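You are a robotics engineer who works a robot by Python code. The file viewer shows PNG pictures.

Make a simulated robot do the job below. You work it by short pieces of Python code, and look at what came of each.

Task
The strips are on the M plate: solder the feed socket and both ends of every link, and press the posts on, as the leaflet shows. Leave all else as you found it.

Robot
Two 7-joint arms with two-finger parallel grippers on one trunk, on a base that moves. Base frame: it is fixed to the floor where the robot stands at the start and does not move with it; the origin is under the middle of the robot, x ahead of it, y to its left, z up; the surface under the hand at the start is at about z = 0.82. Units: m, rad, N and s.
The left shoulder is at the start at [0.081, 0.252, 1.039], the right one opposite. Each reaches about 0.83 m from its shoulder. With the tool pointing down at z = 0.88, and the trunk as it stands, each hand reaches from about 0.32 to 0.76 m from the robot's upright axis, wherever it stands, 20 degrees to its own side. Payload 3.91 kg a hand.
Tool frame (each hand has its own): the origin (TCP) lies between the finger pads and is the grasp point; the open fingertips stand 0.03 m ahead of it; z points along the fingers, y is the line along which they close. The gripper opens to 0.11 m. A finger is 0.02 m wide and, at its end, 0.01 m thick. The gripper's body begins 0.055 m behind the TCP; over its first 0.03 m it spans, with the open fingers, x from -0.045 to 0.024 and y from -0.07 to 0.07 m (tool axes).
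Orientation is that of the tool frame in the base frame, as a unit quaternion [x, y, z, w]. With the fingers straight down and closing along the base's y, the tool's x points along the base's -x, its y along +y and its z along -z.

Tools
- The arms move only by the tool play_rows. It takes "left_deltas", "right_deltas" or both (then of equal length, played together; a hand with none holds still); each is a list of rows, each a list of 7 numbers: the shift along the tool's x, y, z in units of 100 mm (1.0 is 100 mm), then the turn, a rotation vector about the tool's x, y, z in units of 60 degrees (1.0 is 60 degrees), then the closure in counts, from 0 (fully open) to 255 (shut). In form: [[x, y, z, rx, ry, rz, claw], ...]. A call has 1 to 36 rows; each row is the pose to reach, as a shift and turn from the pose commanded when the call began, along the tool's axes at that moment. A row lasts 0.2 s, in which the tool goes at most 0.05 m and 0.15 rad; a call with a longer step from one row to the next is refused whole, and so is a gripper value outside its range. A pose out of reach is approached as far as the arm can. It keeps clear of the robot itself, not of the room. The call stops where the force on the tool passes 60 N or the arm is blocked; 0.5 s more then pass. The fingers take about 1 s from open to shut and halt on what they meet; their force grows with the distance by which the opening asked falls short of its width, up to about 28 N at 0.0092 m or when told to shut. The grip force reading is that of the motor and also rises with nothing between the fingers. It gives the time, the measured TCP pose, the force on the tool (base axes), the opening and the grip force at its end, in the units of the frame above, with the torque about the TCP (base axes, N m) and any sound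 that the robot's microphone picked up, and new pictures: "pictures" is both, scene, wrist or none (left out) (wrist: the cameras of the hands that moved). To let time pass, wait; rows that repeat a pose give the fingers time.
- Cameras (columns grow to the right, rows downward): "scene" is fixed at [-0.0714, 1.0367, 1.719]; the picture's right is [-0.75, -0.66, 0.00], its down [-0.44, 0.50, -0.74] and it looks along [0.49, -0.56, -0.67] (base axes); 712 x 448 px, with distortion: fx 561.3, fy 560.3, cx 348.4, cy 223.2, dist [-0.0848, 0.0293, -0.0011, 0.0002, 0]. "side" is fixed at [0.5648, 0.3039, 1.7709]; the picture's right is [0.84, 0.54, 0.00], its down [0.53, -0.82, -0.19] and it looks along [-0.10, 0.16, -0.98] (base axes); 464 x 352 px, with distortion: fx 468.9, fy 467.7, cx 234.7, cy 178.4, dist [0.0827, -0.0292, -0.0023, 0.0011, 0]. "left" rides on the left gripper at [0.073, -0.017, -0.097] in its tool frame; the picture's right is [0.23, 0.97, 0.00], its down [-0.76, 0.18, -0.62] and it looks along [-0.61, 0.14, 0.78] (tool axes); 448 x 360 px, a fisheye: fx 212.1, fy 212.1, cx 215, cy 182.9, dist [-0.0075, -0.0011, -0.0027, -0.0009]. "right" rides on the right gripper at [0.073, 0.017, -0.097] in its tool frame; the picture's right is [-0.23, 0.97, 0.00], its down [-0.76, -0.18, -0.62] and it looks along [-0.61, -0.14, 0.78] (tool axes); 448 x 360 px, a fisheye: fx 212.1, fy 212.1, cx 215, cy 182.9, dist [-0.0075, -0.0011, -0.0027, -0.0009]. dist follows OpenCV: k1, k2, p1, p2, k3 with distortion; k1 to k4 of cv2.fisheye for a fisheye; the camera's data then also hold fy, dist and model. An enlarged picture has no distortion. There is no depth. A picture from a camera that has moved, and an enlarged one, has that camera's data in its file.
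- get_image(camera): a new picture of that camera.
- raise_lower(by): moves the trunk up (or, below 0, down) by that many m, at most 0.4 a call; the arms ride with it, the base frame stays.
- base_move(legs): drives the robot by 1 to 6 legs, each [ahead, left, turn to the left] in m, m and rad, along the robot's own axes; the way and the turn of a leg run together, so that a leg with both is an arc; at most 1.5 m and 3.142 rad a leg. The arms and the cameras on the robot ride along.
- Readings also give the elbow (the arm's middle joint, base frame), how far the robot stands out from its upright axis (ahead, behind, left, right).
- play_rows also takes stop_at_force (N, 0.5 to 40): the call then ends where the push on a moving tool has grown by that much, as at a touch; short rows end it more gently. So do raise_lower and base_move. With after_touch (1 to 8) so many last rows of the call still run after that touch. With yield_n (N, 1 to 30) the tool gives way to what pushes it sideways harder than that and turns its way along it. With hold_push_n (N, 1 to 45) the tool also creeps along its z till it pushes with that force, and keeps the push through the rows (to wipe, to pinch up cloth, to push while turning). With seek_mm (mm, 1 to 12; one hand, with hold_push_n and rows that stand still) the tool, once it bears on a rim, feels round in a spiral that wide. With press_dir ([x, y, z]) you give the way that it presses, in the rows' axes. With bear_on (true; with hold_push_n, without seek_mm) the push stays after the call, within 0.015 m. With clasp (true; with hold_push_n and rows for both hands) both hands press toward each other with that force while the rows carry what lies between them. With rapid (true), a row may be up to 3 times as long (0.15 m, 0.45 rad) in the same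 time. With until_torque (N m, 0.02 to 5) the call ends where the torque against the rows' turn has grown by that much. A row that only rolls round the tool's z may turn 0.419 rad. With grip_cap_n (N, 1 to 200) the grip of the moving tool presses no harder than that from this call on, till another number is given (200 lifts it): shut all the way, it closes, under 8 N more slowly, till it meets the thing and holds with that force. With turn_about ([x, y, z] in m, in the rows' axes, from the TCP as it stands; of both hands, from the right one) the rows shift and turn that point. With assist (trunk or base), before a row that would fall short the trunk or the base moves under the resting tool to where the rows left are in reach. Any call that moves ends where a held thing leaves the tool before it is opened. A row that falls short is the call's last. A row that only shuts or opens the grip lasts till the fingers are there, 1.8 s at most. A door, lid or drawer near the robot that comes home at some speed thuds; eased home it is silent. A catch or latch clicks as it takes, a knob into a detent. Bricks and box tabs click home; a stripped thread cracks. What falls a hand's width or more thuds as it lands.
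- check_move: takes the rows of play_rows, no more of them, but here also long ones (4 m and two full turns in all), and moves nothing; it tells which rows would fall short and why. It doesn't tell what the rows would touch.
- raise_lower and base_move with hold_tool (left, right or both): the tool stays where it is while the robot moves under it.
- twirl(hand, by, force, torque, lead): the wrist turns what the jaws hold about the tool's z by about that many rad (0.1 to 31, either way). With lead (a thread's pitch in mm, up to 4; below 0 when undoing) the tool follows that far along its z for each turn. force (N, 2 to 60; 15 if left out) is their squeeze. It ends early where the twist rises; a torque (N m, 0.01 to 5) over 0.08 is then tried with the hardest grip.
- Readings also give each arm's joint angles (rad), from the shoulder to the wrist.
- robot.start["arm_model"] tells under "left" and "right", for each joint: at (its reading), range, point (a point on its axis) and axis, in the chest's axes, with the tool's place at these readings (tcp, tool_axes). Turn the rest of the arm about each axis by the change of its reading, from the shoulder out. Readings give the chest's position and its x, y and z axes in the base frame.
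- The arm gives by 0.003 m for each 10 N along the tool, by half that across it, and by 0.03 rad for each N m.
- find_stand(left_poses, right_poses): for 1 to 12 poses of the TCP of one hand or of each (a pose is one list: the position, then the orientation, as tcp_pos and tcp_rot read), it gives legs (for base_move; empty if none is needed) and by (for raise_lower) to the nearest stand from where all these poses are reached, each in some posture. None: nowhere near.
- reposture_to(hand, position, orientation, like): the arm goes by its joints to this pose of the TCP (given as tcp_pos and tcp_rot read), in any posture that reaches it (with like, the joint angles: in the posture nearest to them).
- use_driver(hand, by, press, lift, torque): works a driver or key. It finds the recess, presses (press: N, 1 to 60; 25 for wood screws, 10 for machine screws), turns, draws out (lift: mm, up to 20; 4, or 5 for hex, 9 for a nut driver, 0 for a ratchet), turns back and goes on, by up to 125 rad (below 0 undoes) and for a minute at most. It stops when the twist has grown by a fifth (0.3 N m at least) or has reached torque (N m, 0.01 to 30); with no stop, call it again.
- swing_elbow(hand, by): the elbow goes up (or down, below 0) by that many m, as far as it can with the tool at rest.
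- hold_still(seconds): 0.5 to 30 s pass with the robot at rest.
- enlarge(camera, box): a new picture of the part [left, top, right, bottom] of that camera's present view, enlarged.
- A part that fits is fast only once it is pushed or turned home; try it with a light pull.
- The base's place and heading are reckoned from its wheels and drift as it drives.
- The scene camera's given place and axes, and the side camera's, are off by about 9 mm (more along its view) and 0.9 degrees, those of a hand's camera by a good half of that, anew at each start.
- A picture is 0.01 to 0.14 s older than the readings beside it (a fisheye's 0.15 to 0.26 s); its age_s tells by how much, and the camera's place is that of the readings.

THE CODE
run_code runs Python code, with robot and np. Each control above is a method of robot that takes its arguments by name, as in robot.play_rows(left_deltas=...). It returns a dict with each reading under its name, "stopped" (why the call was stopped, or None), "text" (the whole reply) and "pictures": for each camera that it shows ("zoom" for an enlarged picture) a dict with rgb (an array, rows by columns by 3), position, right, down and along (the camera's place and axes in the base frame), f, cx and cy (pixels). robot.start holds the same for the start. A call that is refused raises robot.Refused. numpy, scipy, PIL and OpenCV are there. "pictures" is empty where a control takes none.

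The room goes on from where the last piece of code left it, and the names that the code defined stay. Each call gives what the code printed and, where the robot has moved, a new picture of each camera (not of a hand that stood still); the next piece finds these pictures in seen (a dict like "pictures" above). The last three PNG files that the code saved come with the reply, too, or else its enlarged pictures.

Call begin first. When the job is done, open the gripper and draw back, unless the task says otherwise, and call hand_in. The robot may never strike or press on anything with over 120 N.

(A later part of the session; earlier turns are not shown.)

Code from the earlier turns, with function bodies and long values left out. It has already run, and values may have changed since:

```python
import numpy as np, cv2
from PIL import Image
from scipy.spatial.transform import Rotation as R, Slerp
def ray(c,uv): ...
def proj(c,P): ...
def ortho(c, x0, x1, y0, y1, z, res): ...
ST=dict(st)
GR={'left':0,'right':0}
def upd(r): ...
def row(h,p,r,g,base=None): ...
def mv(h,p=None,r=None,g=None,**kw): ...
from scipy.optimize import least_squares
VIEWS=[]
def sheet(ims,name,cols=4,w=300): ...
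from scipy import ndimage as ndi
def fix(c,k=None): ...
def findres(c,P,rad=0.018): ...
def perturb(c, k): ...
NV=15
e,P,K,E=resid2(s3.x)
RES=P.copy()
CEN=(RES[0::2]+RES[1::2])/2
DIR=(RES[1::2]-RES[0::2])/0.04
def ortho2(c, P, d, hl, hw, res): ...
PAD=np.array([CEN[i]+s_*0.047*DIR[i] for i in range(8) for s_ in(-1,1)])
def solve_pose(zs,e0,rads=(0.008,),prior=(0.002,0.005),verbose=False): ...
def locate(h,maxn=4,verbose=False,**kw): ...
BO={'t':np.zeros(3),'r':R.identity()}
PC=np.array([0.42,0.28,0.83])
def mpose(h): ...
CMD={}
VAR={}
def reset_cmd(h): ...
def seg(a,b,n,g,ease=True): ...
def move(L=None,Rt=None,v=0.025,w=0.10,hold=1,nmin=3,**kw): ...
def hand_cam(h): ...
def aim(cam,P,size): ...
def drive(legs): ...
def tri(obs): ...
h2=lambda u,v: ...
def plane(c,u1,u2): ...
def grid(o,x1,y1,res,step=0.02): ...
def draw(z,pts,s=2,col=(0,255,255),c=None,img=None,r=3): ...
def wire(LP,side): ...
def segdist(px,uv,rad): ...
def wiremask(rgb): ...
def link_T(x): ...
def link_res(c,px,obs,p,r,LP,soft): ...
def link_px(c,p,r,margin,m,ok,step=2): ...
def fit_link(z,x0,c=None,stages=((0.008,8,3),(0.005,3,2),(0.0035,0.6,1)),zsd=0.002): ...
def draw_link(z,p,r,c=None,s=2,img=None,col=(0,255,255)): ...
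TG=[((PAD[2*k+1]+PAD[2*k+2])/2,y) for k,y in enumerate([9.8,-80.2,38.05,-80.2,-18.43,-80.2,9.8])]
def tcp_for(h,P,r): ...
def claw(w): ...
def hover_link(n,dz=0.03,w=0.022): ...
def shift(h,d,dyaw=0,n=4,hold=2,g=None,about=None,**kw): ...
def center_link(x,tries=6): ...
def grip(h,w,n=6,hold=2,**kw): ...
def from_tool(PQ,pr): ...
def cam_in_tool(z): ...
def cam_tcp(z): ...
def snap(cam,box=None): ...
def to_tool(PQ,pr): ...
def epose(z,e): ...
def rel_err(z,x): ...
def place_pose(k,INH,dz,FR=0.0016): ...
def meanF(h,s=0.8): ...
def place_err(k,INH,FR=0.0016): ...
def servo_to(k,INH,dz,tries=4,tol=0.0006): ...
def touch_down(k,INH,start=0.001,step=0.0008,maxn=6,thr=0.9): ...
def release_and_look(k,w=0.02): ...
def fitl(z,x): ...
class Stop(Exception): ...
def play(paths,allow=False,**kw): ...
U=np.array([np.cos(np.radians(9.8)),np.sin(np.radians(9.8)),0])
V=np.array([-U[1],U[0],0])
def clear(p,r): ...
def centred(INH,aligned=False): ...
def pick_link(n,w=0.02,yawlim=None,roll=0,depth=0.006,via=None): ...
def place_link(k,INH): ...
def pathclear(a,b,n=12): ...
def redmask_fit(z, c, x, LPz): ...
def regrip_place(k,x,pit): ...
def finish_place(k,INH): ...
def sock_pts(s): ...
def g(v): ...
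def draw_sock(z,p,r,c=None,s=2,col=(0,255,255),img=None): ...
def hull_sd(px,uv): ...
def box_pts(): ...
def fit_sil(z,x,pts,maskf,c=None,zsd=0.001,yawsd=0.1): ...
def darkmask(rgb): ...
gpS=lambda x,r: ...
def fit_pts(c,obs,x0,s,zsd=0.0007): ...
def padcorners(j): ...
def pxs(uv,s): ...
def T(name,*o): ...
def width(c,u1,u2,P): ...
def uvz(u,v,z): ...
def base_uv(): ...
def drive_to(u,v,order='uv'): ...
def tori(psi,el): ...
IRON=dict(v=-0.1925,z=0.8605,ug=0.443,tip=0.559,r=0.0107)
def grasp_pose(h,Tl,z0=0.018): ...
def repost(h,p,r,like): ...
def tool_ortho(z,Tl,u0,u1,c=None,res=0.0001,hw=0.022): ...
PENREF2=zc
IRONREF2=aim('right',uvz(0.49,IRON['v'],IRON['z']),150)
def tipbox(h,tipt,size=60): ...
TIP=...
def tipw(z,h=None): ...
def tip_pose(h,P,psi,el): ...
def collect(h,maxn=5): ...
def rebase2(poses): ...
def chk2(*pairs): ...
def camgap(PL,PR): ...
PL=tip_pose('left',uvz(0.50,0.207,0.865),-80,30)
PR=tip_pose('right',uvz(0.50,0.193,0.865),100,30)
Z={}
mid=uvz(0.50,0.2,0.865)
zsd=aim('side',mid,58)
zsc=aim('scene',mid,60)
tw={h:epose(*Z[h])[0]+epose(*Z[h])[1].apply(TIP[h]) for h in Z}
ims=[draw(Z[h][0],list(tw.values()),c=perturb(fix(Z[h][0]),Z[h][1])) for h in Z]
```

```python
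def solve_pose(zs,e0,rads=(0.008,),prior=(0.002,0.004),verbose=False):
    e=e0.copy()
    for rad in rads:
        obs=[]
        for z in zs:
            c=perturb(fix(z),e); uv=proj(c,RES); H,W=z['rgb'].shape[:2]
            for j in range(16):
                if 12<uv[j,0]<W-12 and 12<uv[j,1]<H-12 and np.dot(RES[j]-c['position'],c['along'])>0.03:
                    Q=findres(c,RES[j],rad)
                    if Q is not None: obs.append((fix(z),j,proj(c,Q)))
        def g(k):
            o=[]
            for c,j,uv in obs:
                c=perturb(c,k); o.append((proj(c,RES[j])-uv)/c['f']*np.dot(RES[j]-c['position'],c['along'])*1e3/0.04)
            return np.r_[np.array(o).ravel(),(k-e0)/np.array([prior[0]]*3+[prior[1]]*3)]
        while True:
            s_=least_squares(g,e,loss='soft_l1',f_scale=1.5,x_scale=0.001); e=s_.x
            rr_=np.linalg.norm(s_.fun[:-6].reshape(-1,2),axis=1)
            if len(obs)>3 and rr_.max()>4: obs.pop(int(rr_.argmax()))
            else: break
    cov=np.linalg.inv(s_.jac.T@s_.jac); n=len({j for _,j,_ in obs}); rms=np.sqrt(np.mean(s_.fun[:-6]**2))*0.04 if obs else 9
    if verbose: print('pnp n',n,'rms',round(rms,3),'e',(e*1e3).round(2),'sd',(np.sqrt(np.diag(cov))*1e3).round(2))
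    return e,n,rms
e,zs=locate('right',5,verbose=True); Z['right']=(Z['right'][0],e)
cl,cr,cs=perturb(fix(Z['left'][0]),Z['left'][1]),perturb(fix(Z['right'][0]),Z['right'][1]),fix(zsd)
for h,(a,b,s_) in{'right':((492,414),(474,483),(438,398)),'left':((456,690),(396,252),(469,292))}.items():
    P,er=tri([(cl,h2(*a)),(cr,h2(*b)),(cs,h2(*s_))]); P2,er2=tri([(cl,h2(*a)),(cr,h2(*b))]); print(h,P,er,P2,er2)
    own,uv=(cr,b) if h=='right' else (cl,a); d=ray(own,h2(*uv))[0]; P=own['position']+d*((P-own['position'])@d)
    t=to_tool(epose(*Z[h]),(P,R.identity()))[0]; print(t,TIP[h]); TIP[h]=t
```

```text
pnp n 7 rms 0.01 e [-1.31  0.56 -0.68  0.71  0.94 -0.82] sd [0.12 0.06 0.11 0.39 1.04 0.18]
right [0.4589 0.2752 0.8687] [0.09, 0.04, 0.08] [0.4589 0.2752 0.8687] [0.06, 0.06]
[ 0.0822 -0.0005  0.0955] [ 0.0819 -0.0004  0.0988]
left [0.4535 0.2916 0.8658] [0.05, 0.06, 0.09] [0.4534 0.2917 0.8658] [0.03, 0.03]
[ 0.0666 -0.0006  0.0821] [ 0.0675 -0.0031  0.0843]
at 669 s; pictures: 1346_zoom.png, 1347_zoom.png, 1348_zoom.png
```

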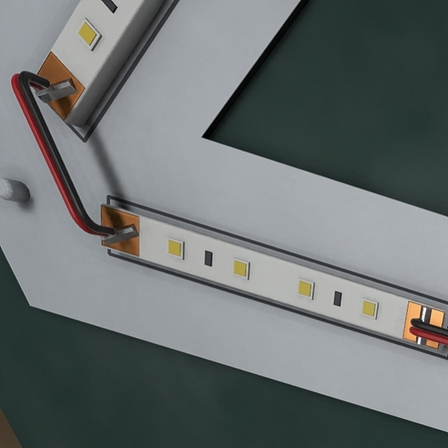

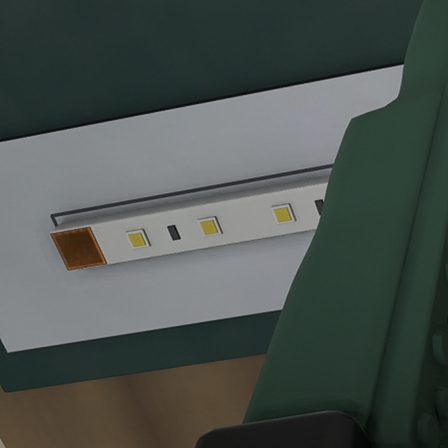

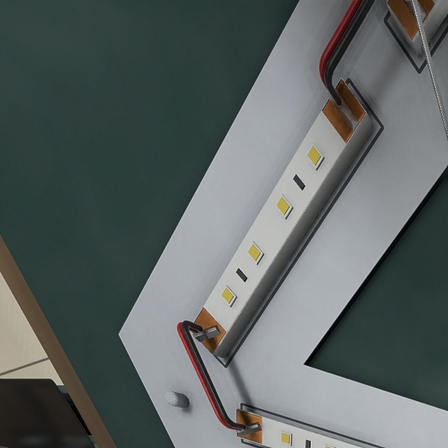

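```python
def findled(c,P,rad=0.0045):
    res=0.00012; o=ortho(c,P[0]-rad,P[0]+rad,P[1]-rad,P[1]+rad,P[2],res).astype(float)
    y=ndi.gaussian_filter((o[...,0]+o[...,1])/2-o[...,2],1.0); g=ndi.gaussian_filter(o[...,1]/np.maximum(o[...,0],1),1.0)
    top=np.percentile(y,93); base=np.percentile(y,40)
    if top-base<15: return None
    lab,n=ndi.label((y>(top+base)/2)&(g>0.8))
    for i in range(1,n+1):
        m=lab==i; a=m.sum()*res*res*1e6; rr,cc=np.nonzero(m)
        if not 10.5<a<15.5 or rr.min()<3 or cc.min()<3 or rr.max()>y.shape[0]-4 or cc.max()>y.shape[1]-4: continue
        ev=np.sqrt(np.linalg.eigvalsh(np.cov(rr,cc)))
        if ev[1]/ev[0]>1.12: continue
        w=np.clip((y-base)/(top-base),0.25,0.75)-0.25; r0,c0=ndi.center_of_mass(w*ndi.binary_dilation(m,iterations=3))
        return np.array([P[0]+rad-r0*res,P[1]+rad-c0*res,P[2]])
LED=np.array([CEN[i]+s_*DIR[i] for i in range(8) for s_ in(-0.03,-0.01,0.01,0.03)]); LED[:,2]+=0.0005
ob={}
for vi in range(NV):
    for z in VIEWS[vi]:
        c=perturb(fix(z),E[vi])
        for j in range(4*z['strip'],4*z['strip']+4):
            Q=findled(c,LED[j])
            if Q is not None: ob.setdefault(j,[]).append((c,proj(c,Q)))
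res_=np.array([np.r_[tri(o)[0]-LED[j],np.median(tri(o)[1])*1e-3] for j,o in ob.items() if len(o)>4]); print(len(res_),np.median(res_,0)*1e3,res_.std(0)*1e3)
LED[:,2]+=np.median(res_[:,2])
# joints: pad index, outward direction, iron azimuth
JO={}
for k in range(7):
    for j in(2*k+1,2*k+2):
        o=PAD[j]-TG[k][0]; o/=np.linalg.norm(o); JO[j]=o
JO[0]=U.copy()
for j in sorted(JO): print(j,round(PAD[j]@U,3),round(PAD[j]@V,3),round(np.degrees(np.arctan2(JO[j][1],JO[j][0])),1))
```

```text
31 [-0.0235 -0.0027  0.1236  0.03  ] [0.0287 0.031  0.07   0.0092]
0 0.347 0.363 9.8
1 0.441 0.363 -170.1
2 0.477 0.363 9.9
3 0.571 0.363 99.8
4 0.571 0.327 -80.2
5 0.488 0.283 38.1
6 0.457 0.266 -141.9
7 0.374 0.221 99.8
8 0.374 0.185 -80.2
9 0.457 0.141 161.6
10 0.488 0.124 -18.4
11 0.571 0.079 99.8
12 0.571 0.043 -80.2
13 0.477 0.043 9.8
14 0.441 0.043 -170.2
at 669 s; pictures: none, as the robot has not moved
```

```python
FEAT=np.vstack([RES,LED])
def solve_pose(zs,e0,rads=(0.007,),prior=(0.002,0.004),verbose=False,at=None):
    e=e0.copy()
    def obs_(e,js,rad):
        obs=[]
        for z in zs:
            c0=fix(z); c=perturb(c0,e); uv=proj(c,FEAT); H,W=z['rgb'].shape[:2]
            for j in js:
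                if 14<uv[j,0]<W-14 and 14<uv[j,1]<H-14 and np.dot(FEAT[j]-c['position'],c['along'])>0.03:
                    Q=findres(c,FEAT[j],rad) if j<16 else findled(c,FEAT[j],rad)
                    if Q is not None: obs.append((c0,j,proj(c,Q)))
        return obs
    def run(obs,e):
        def g(k):
            o=[]
            for c,j,uv in obs:
                c=perturb(c,k); o.append((proj(c,FEAT[j])-uv)/c['f']*np.dot(FEAT[j]-c['position'],c['along'])*1e3/0.04)
            return np.r_[np.array(o).ravel(),(k-e0)/np.array([prior[0]]*3+[prior[1]]*3)]
        while True:
            s_=least_squares(g,e,loss='soft_l1',f_scale=1.5,x_scale=0.001); e=s_.x
            rr_=np.linalg.norm(s_.fun[:-6].reshape(-1,2),axis=1)
            if len(obs)>3 and rr_.max()>4: obs.pop(int(rr_.argmax()))
            else: return e,s_,obs
    for rad in rads: e,s_,obs=run(obs_(e,range(16),rad),e)
    e,s_,obs=run(obs+obs_(e,range(16,48),0.0045 if obs else 0.006),e)
    cov=np.linalg.inv(s_.jac.T@s_.jac); n=len({j for _,j,_ in obs}); rms=np.sqrt(np.mean(s_.fun[:-6]**2))*0.04 if obs else 9
    sd=np.sqrt(np.diag(cov))[:3]
    if at is not None and zs:
        a=at-zs[0]['tcp'][0]; J=np.hstack([np.eye(3),-np.array([[0,-a[2],a[1]],[a[2],0,-a[0]],[-a[1],a[0],0]])]); sd=np.sqrt(np.diag(J@cov@J.T))
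    if verbose: print('pnp n',n,'rms',round(rms,3),'e',(e*1e3).round(1),'sd',(sd*1e3).round(2))
    solve_pose.sd=sd
    return e,n,rms
def tipfix(h,verbose=False,maxn=3):
    zs=collect(h,maxn); e,n,rms=solve_pose(zs,np.zeros(6),verbose=verbose,at=tipw(zs[0])); tp=epose(zs[0],e)
    return tp[0]+tp[1].apply(TIP[h]),e,tp
HS=('left','right')
def goto_tips(T,**kw):
    return move(L=tip_pose('left',*T['left']) if 'left' in T else None,Rt=tip_pose('right',*T['right']) if 'right' in T else None,**kw)
def up(T,dz): return {h:(T[h][0]+[0,0,dz[h] if isinstance(dz,dict) else dz],*T[h][1:]) for h in T}
EE={}
def servo_tips(T,tries=4,tol=0.0005,tolz=0.0008,verbose=False):
    todo=list(T)
    for i in range(tries):
        nxt=[]
        for h in todo:
            P,e,tp=tipfix(h,verbose); d=T[h][0]-P; EE[h]=(e,P); print('  ',h,'err u,v,z',(np.array([d@U,d@V,d[2]])*1e3).round(2),'sd',(solve_pose.sd*1e3).round(2))
            # the commanded pose is moved so that its tip is where the seen tip is
            p,r=CMD[h]; r=R.from_rotvec(0.4*(tp[1]*r.inv()).as_rotvec())*r; pc=p+CMD[h][1].apply(TIP[h]); a=0.85 if i==0 else 0.6
            CMD[h]=(pc+a*(P-pc)-r.apply(TIP[h]),r); VAR[h]=0.3
            if np.hypot(d[0],d[1])>tol or abs(d[2])>tolz: nxt.append(h)
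        todo=nxt
        if not todo or i==tries-1: break
        goto_tips({h:T[h] for h in todo},v=0.001,nmin=4,hold=2,quiet=True)
    return not todo
def jtargets(j,psi_i,psi_p,si,sp,el_i=32,el_p=32):
    o=JO[j]; b=np.cross([0,0,1],o)
    return {'right':(PAD[j]+(si[0]*o+si[1]*b)*1e-3+[0,0,0.0004],psi_i,el_i),'left':(PAD[j]+(sp[0]*o+sp[1]*b)*1e-3+[0,0,0.0006],psi_p,el_p)}
def jview(j,h,e=None,T=None,size=44,crop=None):
    z=aim(h,PAD[j],size); c=perturb(fix(z),EE[h][0] if e is None else e) if h in HS else fix(z)
    im=draw(z,padcorners(j),c=c,col=(0,255,0),r=2)
    if T: im=draw(z,[T[k][0] for k in T],c=c,img=im,col=(255,0,255),r=2)
    return draw(z,[EE[k][1] for k in EE],c=c,img=im)
j=9; T=jtargets(j,71.6,-108.4,(2.6,1.3),(2.6,-1.6))
A=up(T,0.035); A['left']=(A['left'][0]+0.006*V,*A['left'][1:])
print(chk2(*[(tip_pose('left',*X['left']),tip_pose('right',*X['right'])) for X in(A,T)]),camgap(tip_pose('left',*T['left']),tip_pose('right',*T['right'])))
goto_tips(A,v=0.012,quiet=True); goto_tips(up(T,{'left':0.006,'right':0.010}),v=0.004,hold=2,quiet=True)
servo_tips(up(T,{'left':0.005,'right':0.009}),verbose=True)
sheet([jview(j,'left',T=T),jview(j,'right',T=T)],'a.png',2,640)
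```

```text
every row is in reach 0.08061470382427527
pnp n 21 rms 0.026 e [-1.8  0.8 -1.4  0.1  1.9 -0.4] sd [0.01 0.01 0.02]
   right err u,v,z [-0.27  0.66 -0.66] sd [0.01 0.01 0.02]
pnp n 20 rms 0.015 e [ 0.4 -0.   0.3  0.4 -2.1 -0.6] sd [0.02 0.01 0.02]
   left err u,v,z [ 0.69 -1.21 -0.63] sd [0.02 0.01 0.02]
pnp n 21 rms 0.02 e [-1.   0.  -1.1  0.2 -1.4 -2.1] sd [0.01 0.01 0.02]
   right err u,v,z [-0.21 -0.34 -0.62] sd [0.01 0.01 0.02]
pnp n 19 rms 0.014 e [ 1.6  0.4 -0.2 -1.9 -2.9 -0.7] sd [0.02 0.01 0.02]
   left err u,v,z [ 0.01 -1.11 -0.65] sd [0.02 0.01 0.02]
pnp n 19 rms 0.018 e [ 0.5  0.1  0.4 -2.8 -0.4  0.6] sd [0.02 0.01 0.02]
   left err u,v,z [-0.33 -0.42 -0.12] sd [0.02 0.01 0.02]
pnp n 19 rms 0.02 e [ 0.  -0.5 -0.  -0.6 -1.8 -0.4] sd [0.02 0.01 0.03]
   left err u,v,z [ 0.46  0.06 -0.05] sd [0.02 0.01 0.03]
at 678 s; pictures: scene, right, left, side, a.png
```

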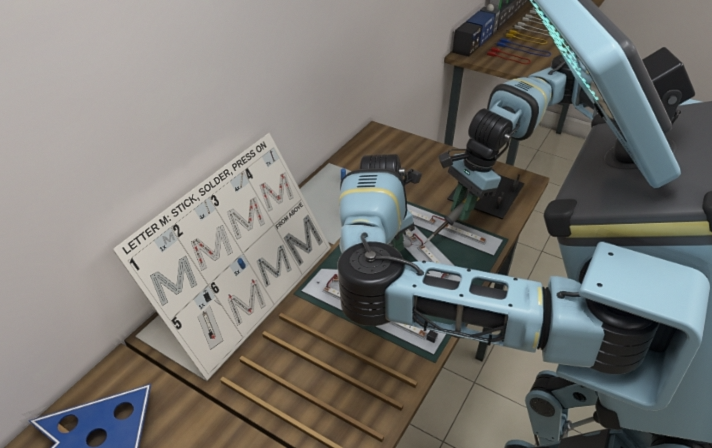

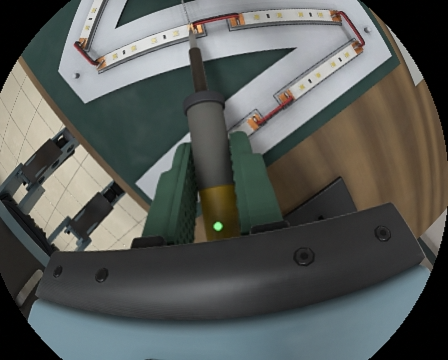

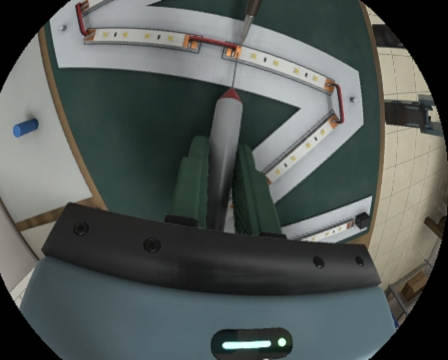

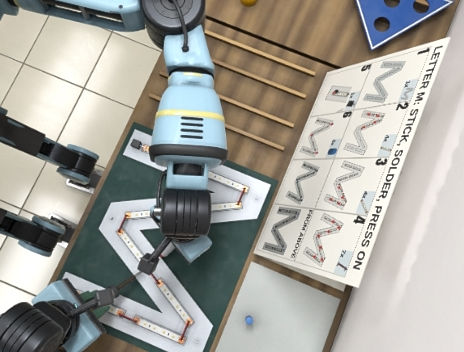

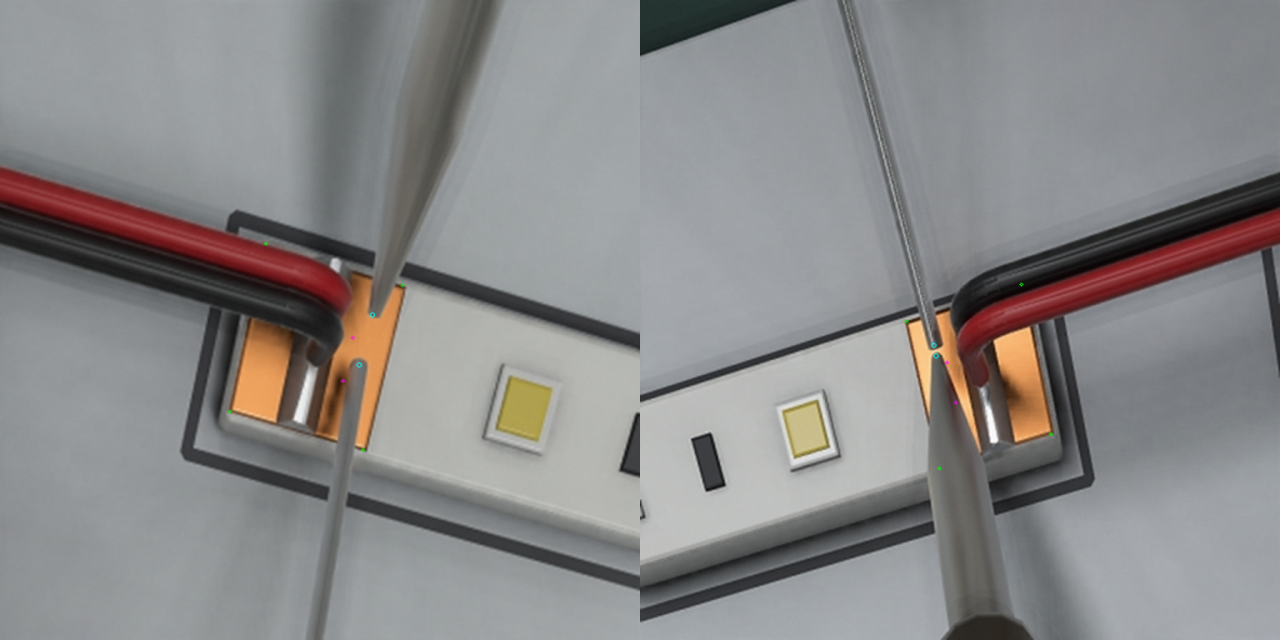

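```python
def meanFT(s=0.8):
    r=upd(robot.hold_still(seconds=s)); return {h:np.array(r.get(h+'_mean force',r[h+'_ft_force'])) for h in HS}
F0=meanFT(1.5); print(F0)
for dz in(0.002,0.001,0.0,-0.0008):
    goto_tips({'left':up(T,dz)['left']},v=0.001,nmin=3,hold=2,quiet=True); F=meanFT(1.2)
    P,e,tp=tipfix('left'); EE['left']=(e,P); d=P-T['left'][0]; print(dz,(np.array([d@U,d@V,d[2]])*1e3).round(2),(F['left']-F0['left']).round(2),ST['left_ft_torque'])
    if (F['left']-F0['left'])[2]>0.5 or d[2]<-0.0003: break
sheet([jview(j,'left',T=T),jview(j,'right',T=T)],'a.png',2,560)
```

```text
{'left': array([ 0.2 ,  0.06, -0.52]), 'right': array([-0.02, -0.22, -0.9 ])}
0.002 [ 0.27 -0.45  2.1 ] [-0.07 -0.28  0.19] [-0.01, -0.03, -0.02]
0.001 [ 0.39 -0.48  0.87] [-0.03 -0.04  0.38] [-0.02, 0.03, -0.03]
0.0 [ 0.39 -0.57 -0.07] [-0.32 -0.01  0.89] [-0.09, 0.03, 0.02]
at 687 s; pictures: scene, left, side, a.png
```

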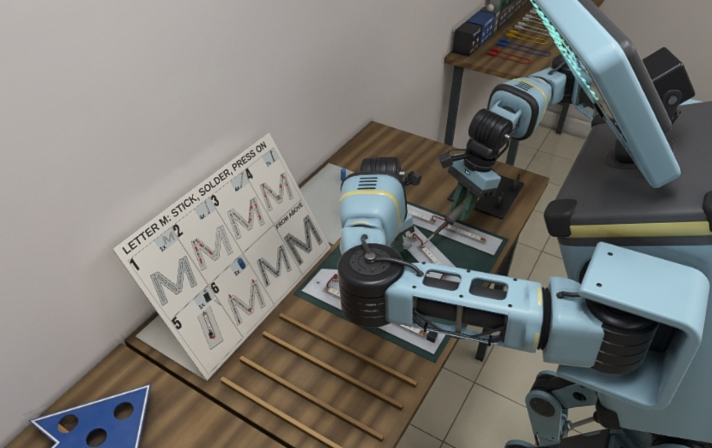

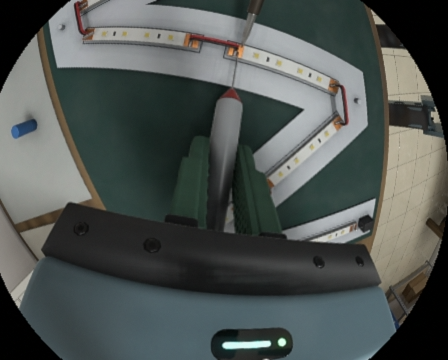

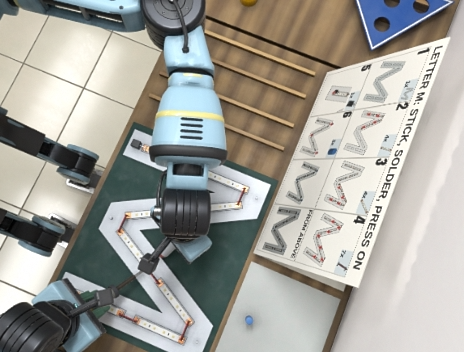

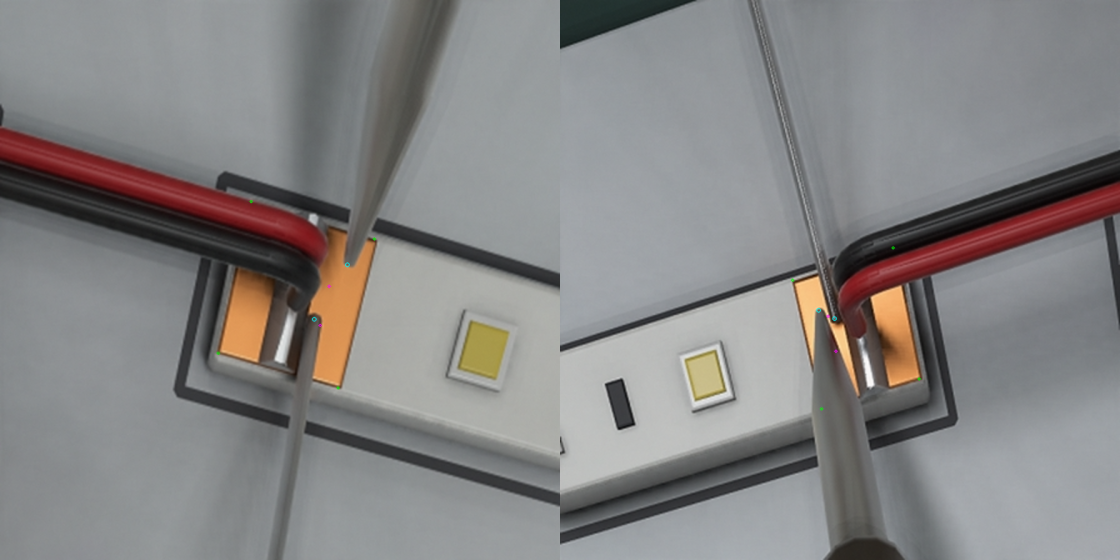

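```python
def jbox(h,j,size=40):
    uv=proj(fix(hand_cam(h)),PAD[j]); u=np.clip(uv[0],size/2,448-size/2); v=np.clip(uv[1],size/2,360-size/2); return [u-size/2,v-size/2,u+size/2,v+size/2]
def crop(z,j,s=2,half=0.016):
    c=fix(z); uv=proj(c,PAD[j]); n=int(half*c['f']/np.linalg.norm(PAD[j]-c['position'])*(1.0 if z['cam'] not in HS else 1.3)); 
    im=cv2.getRectSubPix(z['rgb'],(2*n,2*n),(float(uv[0]),float(uv[1]))); return cv2.resize(im,(330,330),interpolation=cv2.INTER_CUBIC)
bl=jbox('left',j); log=[]; t0=ST['t']
goto_tips({'right':up(T,-0.0006)['right']},v=0.0012,hold=2,quiet=True); log.append((ST['t']-t0,ST['right_ft_force'],ST['right_ft_torque'],snap('left',bl)))
for i in range(2):
    play({'right':[(*CMD['right'],255)]*4},quiet=True); log.append((ST['t']-t0,ST['right_ft_force'],ST['right_ft_torque'],snap('left',bl)))
def lift_both(dl=0.006,dr=0.010):
    L=seg(CMD['left'],(CMD['left'][0]+[0,0,dl],CMD['left'][1]),3,255); Rr=seg(CMD['right'],(CMD['right'][0]+[0,0,dr],CMD['right'][1]),4,255)
    play({'left':L+[L[-1]]*3,'right':[(*CMD['right'],255)]*2+Rr},quiet=True)
lift_both(); log.append((ST['t']-t0,ST['right_ft_force'],ST['right_ft_torque'],snap('left',bl)))
upd(robot.hold_still(seconds=3)); log.append((ST['t']-t0,0,0,snap('left',bl)))
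for l in log: print(l[:3])
sheet([crop(l[3],j) for l in log]+[crop(aim('right',PAD[j],40),j)],'a.png',3,400)
```

```text
(2.2999999999999545, [0.1, 0.2, -1.5], [0.06, 0.01, 0.02])
(3.2000000000000455, [0.2, -0.2, -0.4], [0.07, -0.01, 0.03])
(4.100000000000023, [-0.5, -0.3, -0.5], [0.09, 0.02, 0.03])
(5.7999999999999545, [-0.5, 0.3, -0.8], [0.02, -0.01, -0.02])
(8.799999999999955, 0, 0)
at 696 s; pictures: scene, left, side, a.png
```

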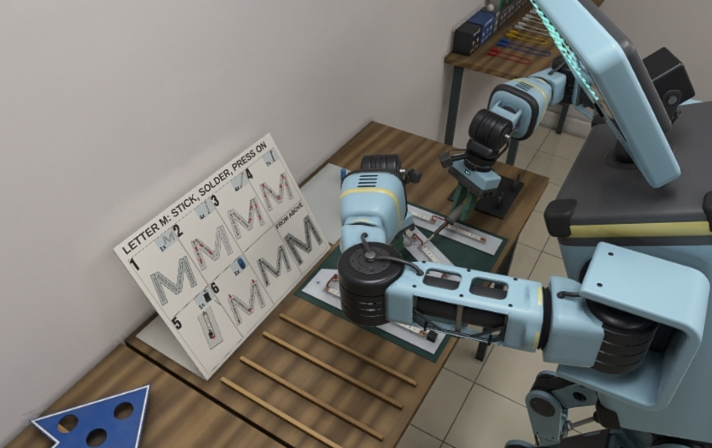

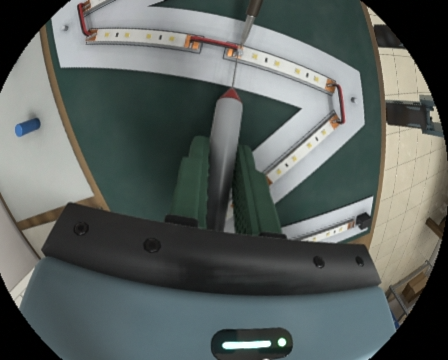

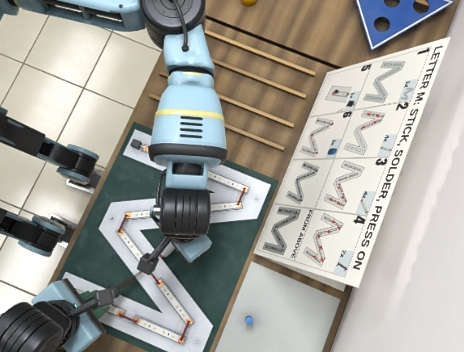

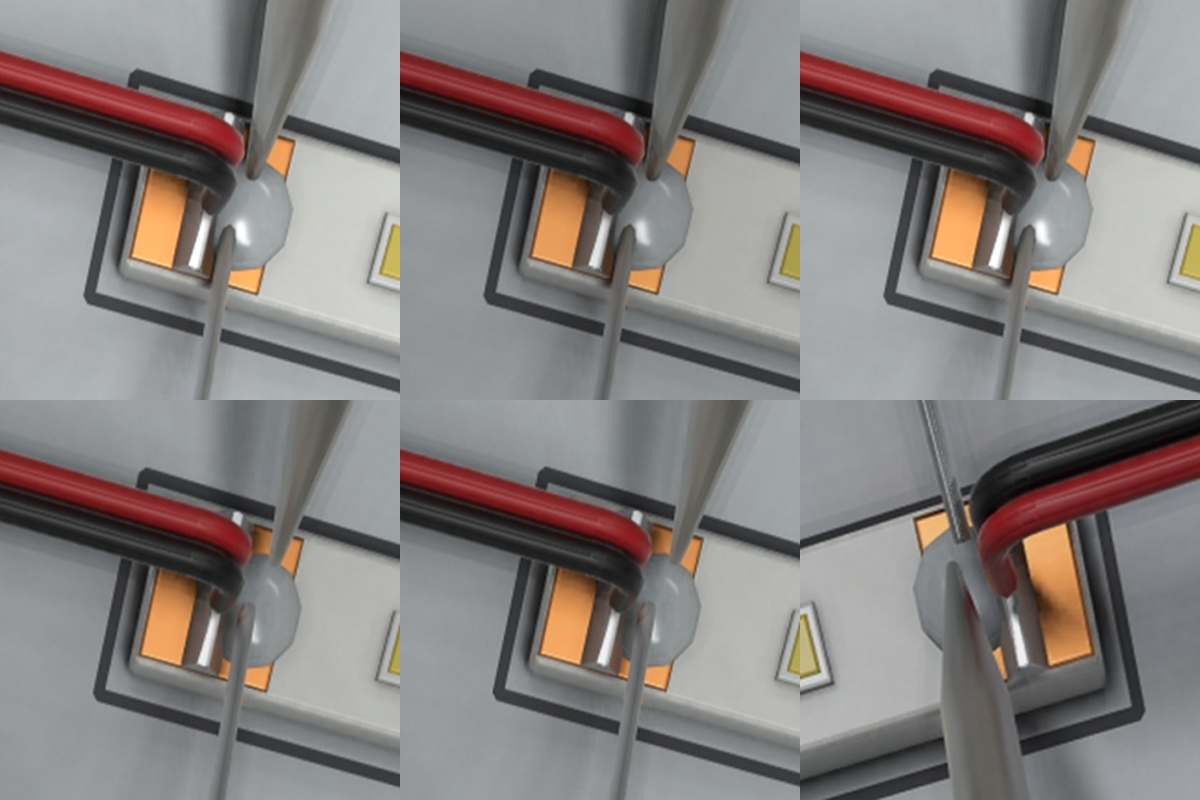

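```python
A=up(T,0.03); A['left']=(A['left'][0]+0.02*V-0.01*U,*A['left'][1:]); A['right']=(A['right'][0]-0.02*V-0.01*U,*A['right'][1:])
goto_tips(A,v=0.008,hold=2,quiet=True)
ims=[crop(aim(h,PAD[j],36),j) for h in HS]+[crop(aim('side',PAD[j],40),j),crop(aim('scene',PAD[j],40),j)]
for h in HS:
    z=tipbox(h,TIP[h],44); ims.append(draw(z,[tipw(z)]))
sheet(ims,'a.png',3,400)
```

```text
at 697 s; pictures: scene, right, left, side, a.png
```

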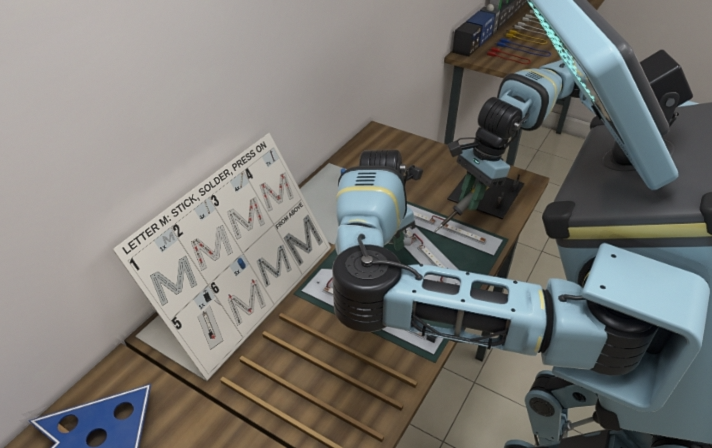

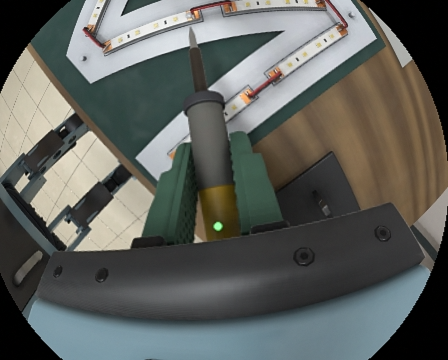

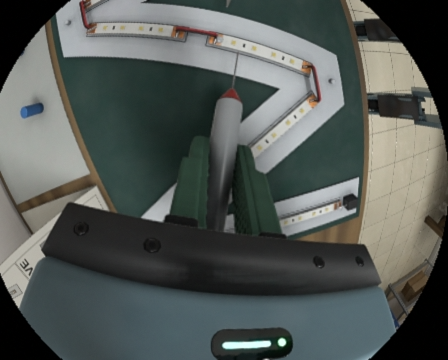

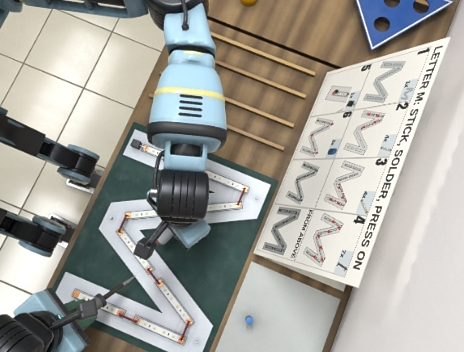

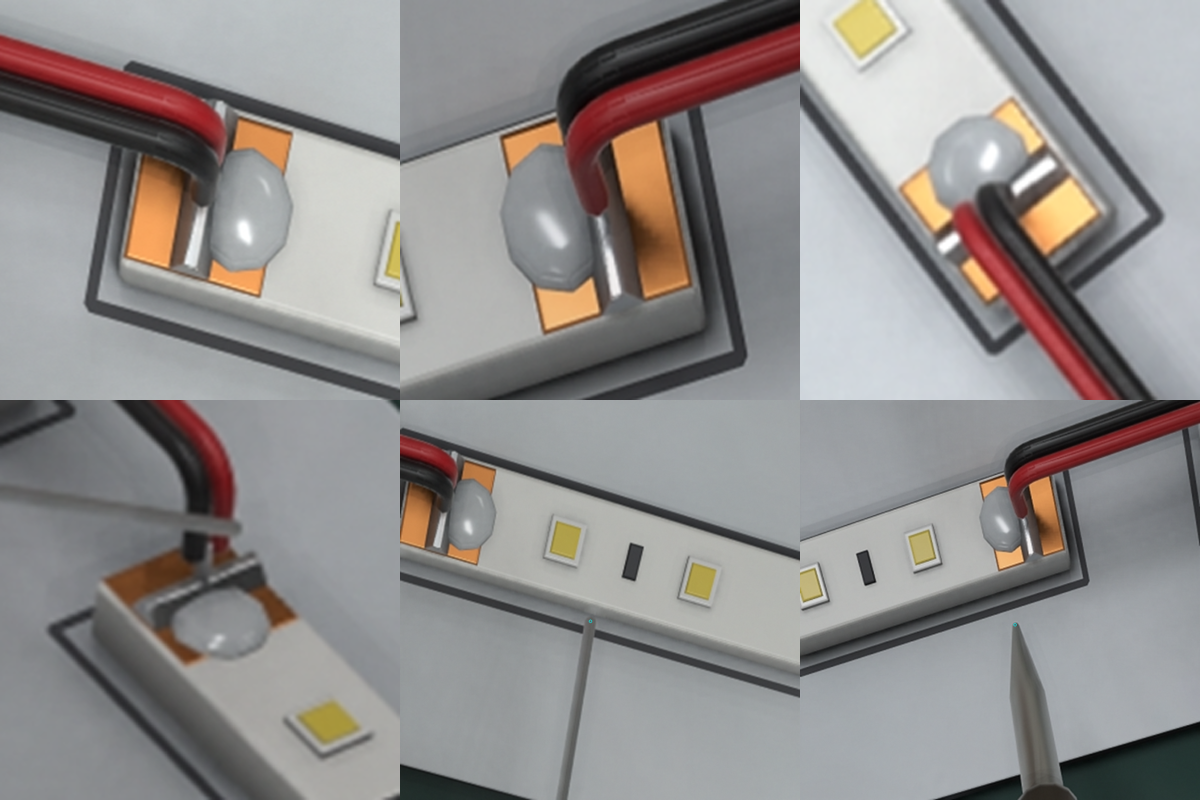

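```python
o=JO[j]; b=np.cross([0,0,1],o)
def nudge_pt(s,t=1.5,z=8): return {'left':(PAD[j]+(s*o+t*b)*1e-3+[0,0,z*1e-3],-108.4,32)}
goto_tips(nudge_pt(5,z=12),v=0.004,quiet=True); goto_tips(nudge_pt(4),v=0.002,quiet=True); servo_tips(nudge_pt(4))
F0=meanFT(1.5)['left']; ims=[]
for s_ in(4,2.0,1.2,0.4):
    if s_!=4: goto_tips(nudge_pt(s_),v=0.001,hold=2,quiet=True)
    F=meanFT(1.5)['left']-F0; P,e,tp=tipfix('left'); print(s_,'tip s',round((P-PAD[j])@o*1e3,2),'F along o',round(F@o,2),F.round(2),ST['left_ft_torque'])
    z=aim('left',TG[4][0],64); ims.append(draw_link(z,TG[4][0]+[0,0,0.0015],R.from_euler('z',TG[4][1],degrees=True),c=perturb(fix(z),e),img=draw(z,[tipw(z)]))[220:680])
    if F@o>0.7: break
goto_tips(nudge_pt(4.5),v=0.002,quiet=True); goto_tips(nudge_pt(5,z=25),v=0.005,quiet=True)
sheet([ims[0],ims[-1]],'a.png',1,896)
```

```text
left err u,v,z [-0.76 -0.38 -0.01] sd [0.02 0.01 0.02]
   left err u,v,z [-0.52  0.3   0.59] sd [0.02 0.01 0.02]
   left err u,v,z [-0.49  0.29  0.62] sd [0.02 0.01 0.02]
   left err u,v,z [-0.13 -0.05 -1.23] sd [0.02 0.01 0.02]
4 tip s 4.06 F along o -0.0 [ 0.05  0.15 -0.16] [0.01, -0.01, 0.0]
2.0 tip s 3.1 F along o -0.13 [ 0.16  0.07 -0.37] [-0.01, 0.0, 0.02]
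1.2 tip s 1.68 F along o -0.1 [ 0.11  0.   -0.11] [-0.01, 0.04, 0.0]
0.4 tip s 0.77 F along o 0.1 [-0.05  0.17 -0.37] [0.02, 0.0, 0.0]
at 717 s; pictures: scene, left, side, a.png
```

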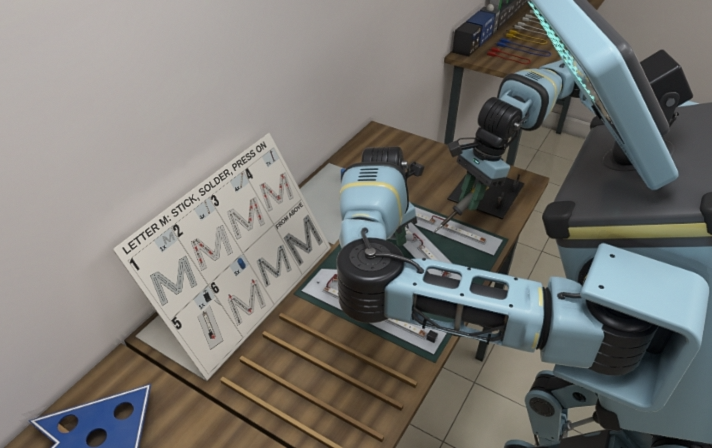

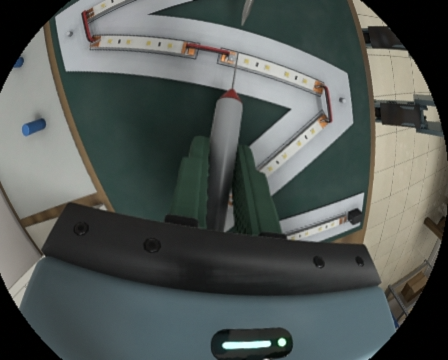

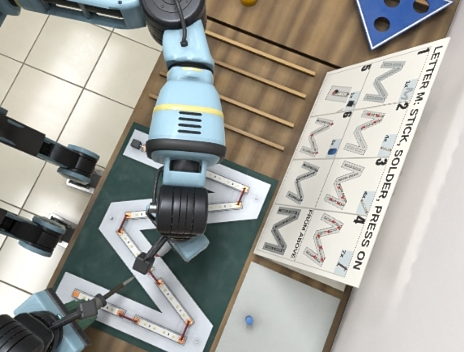

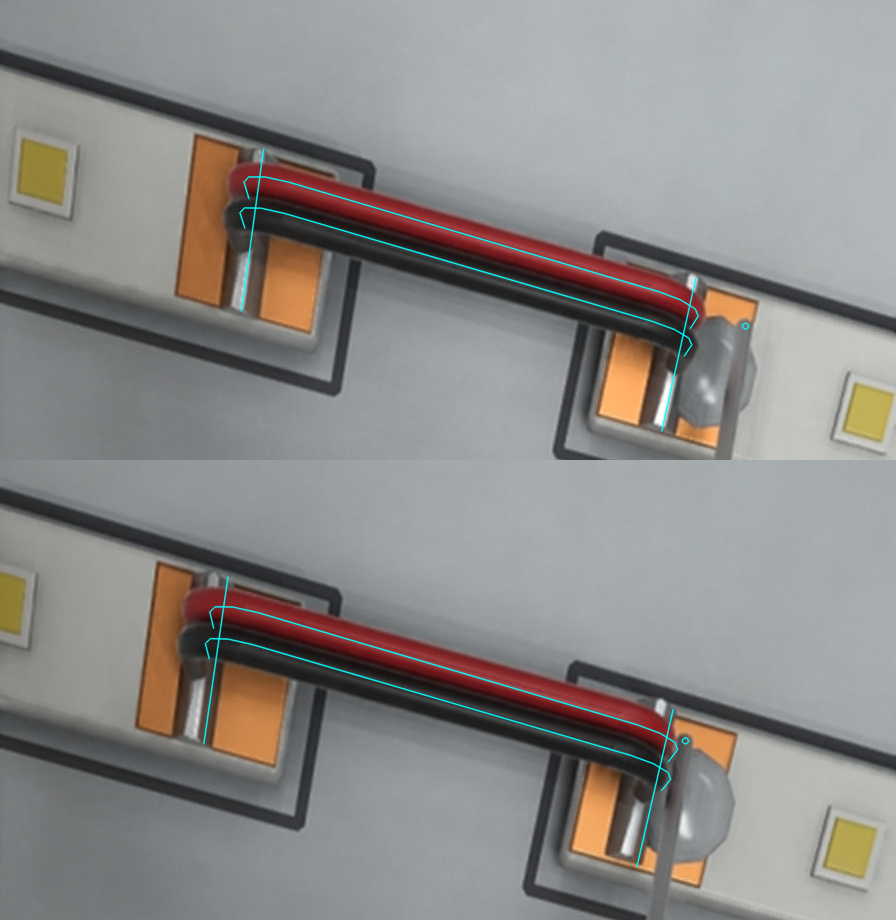

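```python
def linkview(k,h='left',size=64):
    P,e,tp=tipfix(h); z=aim(h,TG[k][0],size); c=perturb(fix(z),e); yaw=np.radians(TG[k][1])
    o=ortho2(c,TG[k][0]+[0,0,0.0015],[np.cos(yaw),np.sin(yaw),0],0.029,0.012,0.00006).copy()
    for s_ in(-18,18): o[int(round((29-s_)/0.06)),::3]=[0,255,255]
    o[::3,200]=[0,255,255]
    return np.rot90(o)
Image.fromarray(np.vstack([linkview(4,'left'),linkview(4,'right')])).save('a.png')
```

```text
at 717 s; pictures: a.png
```

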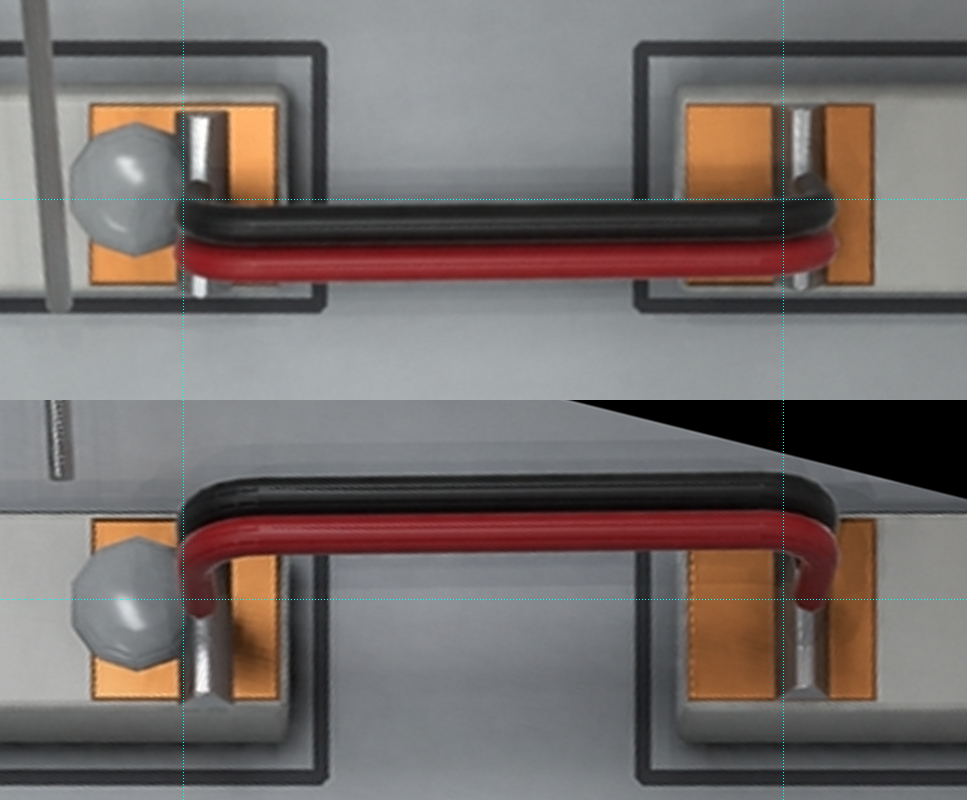

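```python
j=10; o=JO[j]; b=np.cross([0,0,1],o)   # b points to the pen's side here
def nudge_pt(s,t=-1.5,z=8): return {'left':(PAD[j]+(s*o+t*b)*1e-3+[0,0,z*1e-3],-108.4,32)}
T=jtargets(j,71.6,-108.4,(2.8,-2.2),(2.8,0.6))
goto_tips({'left':nudge_pt(6,z=25)['left'],'right':(T['right'][0]+[0,0,0.03]-0.015*V,71.6,32)},v=0.008,quiet=True)
goto_tips(nudge_pt(5.5),v=0.003,quiet=True); servo_tips(nudge_pt(5))
s_=3.2
for i in range(8):
    goto_tips(nudge_pt(s_),v=0.001,hold=2,quiet=True); P,e,tp=tipfix('left'); sm=(P-PAD[j])@o*1e3; print(round(s_,2),round(sm,2))
    if sm<2.1: break
    s_-=0.5
goto_tips(nudge_pt(4.5),v=0.002,quiet=True); goto_tips(nudge_pt(5,z=20),v=0.005,quiet=True)
Image.fromarray(linkview(4,'left')).save('a.png')
```

```text
left err u,v,z [-0.46 -0.31 -0.44] sd [0.02 0.02 0.05]
   left err u,v,z [0.45 0.37 0.11] sd [0.02 0.02 0.05]
   left err u,v,z [-0.69 -0.28  0.19] sd [0.02 0.02 0.05]
   left err u,v,z [ 0.06 -0.96  0.42] sd [0.02 0.02 0.05]
3.2 2.82
2.7 2.8
2.2 2.04
at 729 s; pictures: scene, right, left, side, a.png
```

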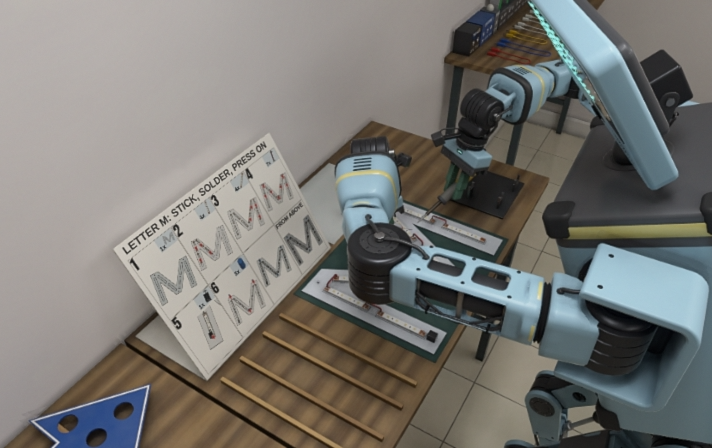

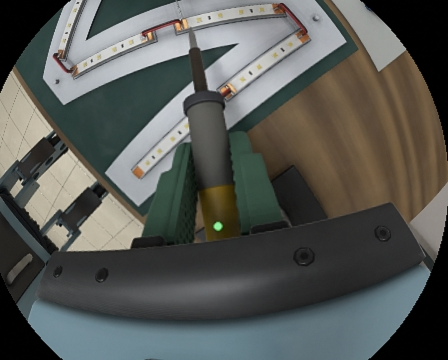

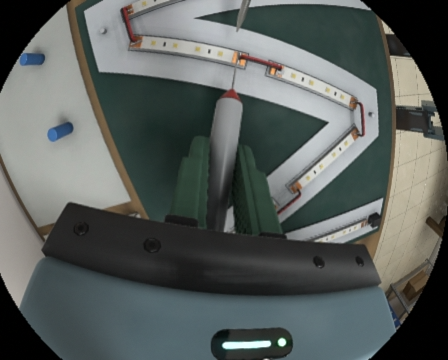

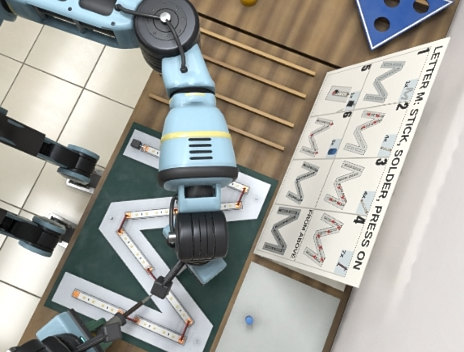

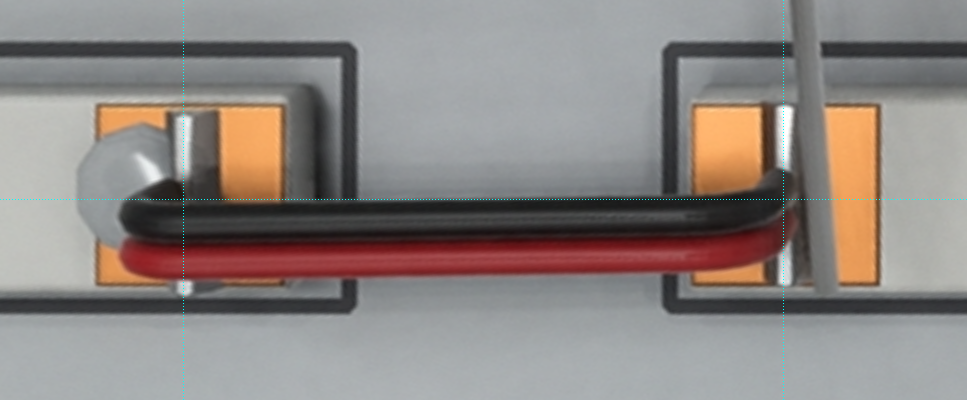

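```python
goto_tips(up(T,{'left':0.008,'right':0.010}),v=0.004,hold=2,quiet=True); servo_tips(up(T,{'left':0.007,'right':0.008}))
bl=jbox('left',j); log=[]; t0=ST['t']
def rec(tag):
    z=snap('left',bl); Pi=tipfix('right',maxn=2)[0]-PAD[j]; Pp=tipfix('left',maxn=2)[0]-PAD[j]; f=lambda d:(np.array([d@o,d@b,d[2]])*1e3).round(1)
    print(tag,round(ST['t']-t0,1),'iron',f(Pi),'wire',f(Pp),ST['right_ft_torque'],ST['left_ft_torque']); log.append(crop(z,j))
goto_tips({'right':up(T,-0.0005)['right']},v=0.0013,hold=1,quiet=True); rec('iron down')
play({'right':[(*CMD['right'],255)]*3},quiet=True); rec('hold')
goto_tips({'left':up(T,0.0035)['left']},nmin=2,hold=0,quiet=True); rec('wire 3.5')
goto_tips({'left':up(T,0.0015)['left']},nmin=1,hold=0,quiet=True); rec('wire 1.5')
goto_tips({'left':up(T,-0.0004)['left']},nmin=1,hold=0,quiet=True); rec('wire 0')
play({'right':[(*CMD['right'],255)]*2},quiet=True); rec('hold')
play({'right':[(*CMD['right'],255)]*2},quiet=True); rec('hold')
lift_both(); rec('lifted')
sheet(log,'a.png',4,330)
```

```text
right err u,v,z [-0.4  -0.28 -1.38] sd [0.01 0.01 0.02]
   left err u,v,z [ 0.71  0.28 -0.93] sd [0.02 0.02 0.05]
   right err u,v,z [ 0.27  0.43 -0.01] sd [0.01 0.01 0.02]
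   left err u,v,z [-0.4  -0.27  0.86] sd [0.02 0.02 0.05]
   right err u,v,z [ 0.28  0.38 -0.09] sd [0.01 0.01 0.02]
   left err u,v,z [ 0.8   0.41 -0.14] sd [0.02 0.02 0.05]
   left err u,v,z [-0.2   0.13 -0.95] sd [0.02 0.02 0.05]
iron down 1.7 iron [ 2.6 -1.5  1. ] wire [3.1 0.1 8.5] [0.09, -0.05, -0.01] [-0.02, 0.0, 0.02]
hold 2.4 iron [ 2.6 -1.3  0.6] wire [3.  0.1 8.5] [0.08, -0.01, 0.0] [-0.01, -0.01, 0.02]
wire 3.5 3.1 iron [ 2.6 -1.4  0.6] wire [3. 0. 6.] [0.11, -0.04, 0.01] [-0.01, -0.01, 0.0]
wire 1.5 3.5 iron [ 2.6 -1.4  0.6] wire [3.  0.3 3.9] [0.08, -0.05, 0.03] [-0.01, -0.01, 0.01]
wire 0 4.0 iron [ 2.6 -1.5  0.6] wire [3.1 0.3 2.2] [0.09, 0.0, 0.0] [0.04, 0.02, 0.02]
hold 4.5 iron [ 2.6 -1.4  0.6] wire [3.  0.2 0.6] [0.04, -0.02, -0.02] [-0.02, -0.02, 0.01]
hold 5.0 iron [ 2.6 -1.4  0.6] wire [3.1 0.2 0.6] [0.07, -0.03, -0.02] [-0.04, 0.05, -0.01]
lifted 6.4 iron [ 2.7 -1.7  7.6] wire [3.2 0.4 6.3] [0.01, -0.03, -0.01] [0.02, 0.01, 0.02]
at 742 s; pictures: scene, right, left, side, a.png
```

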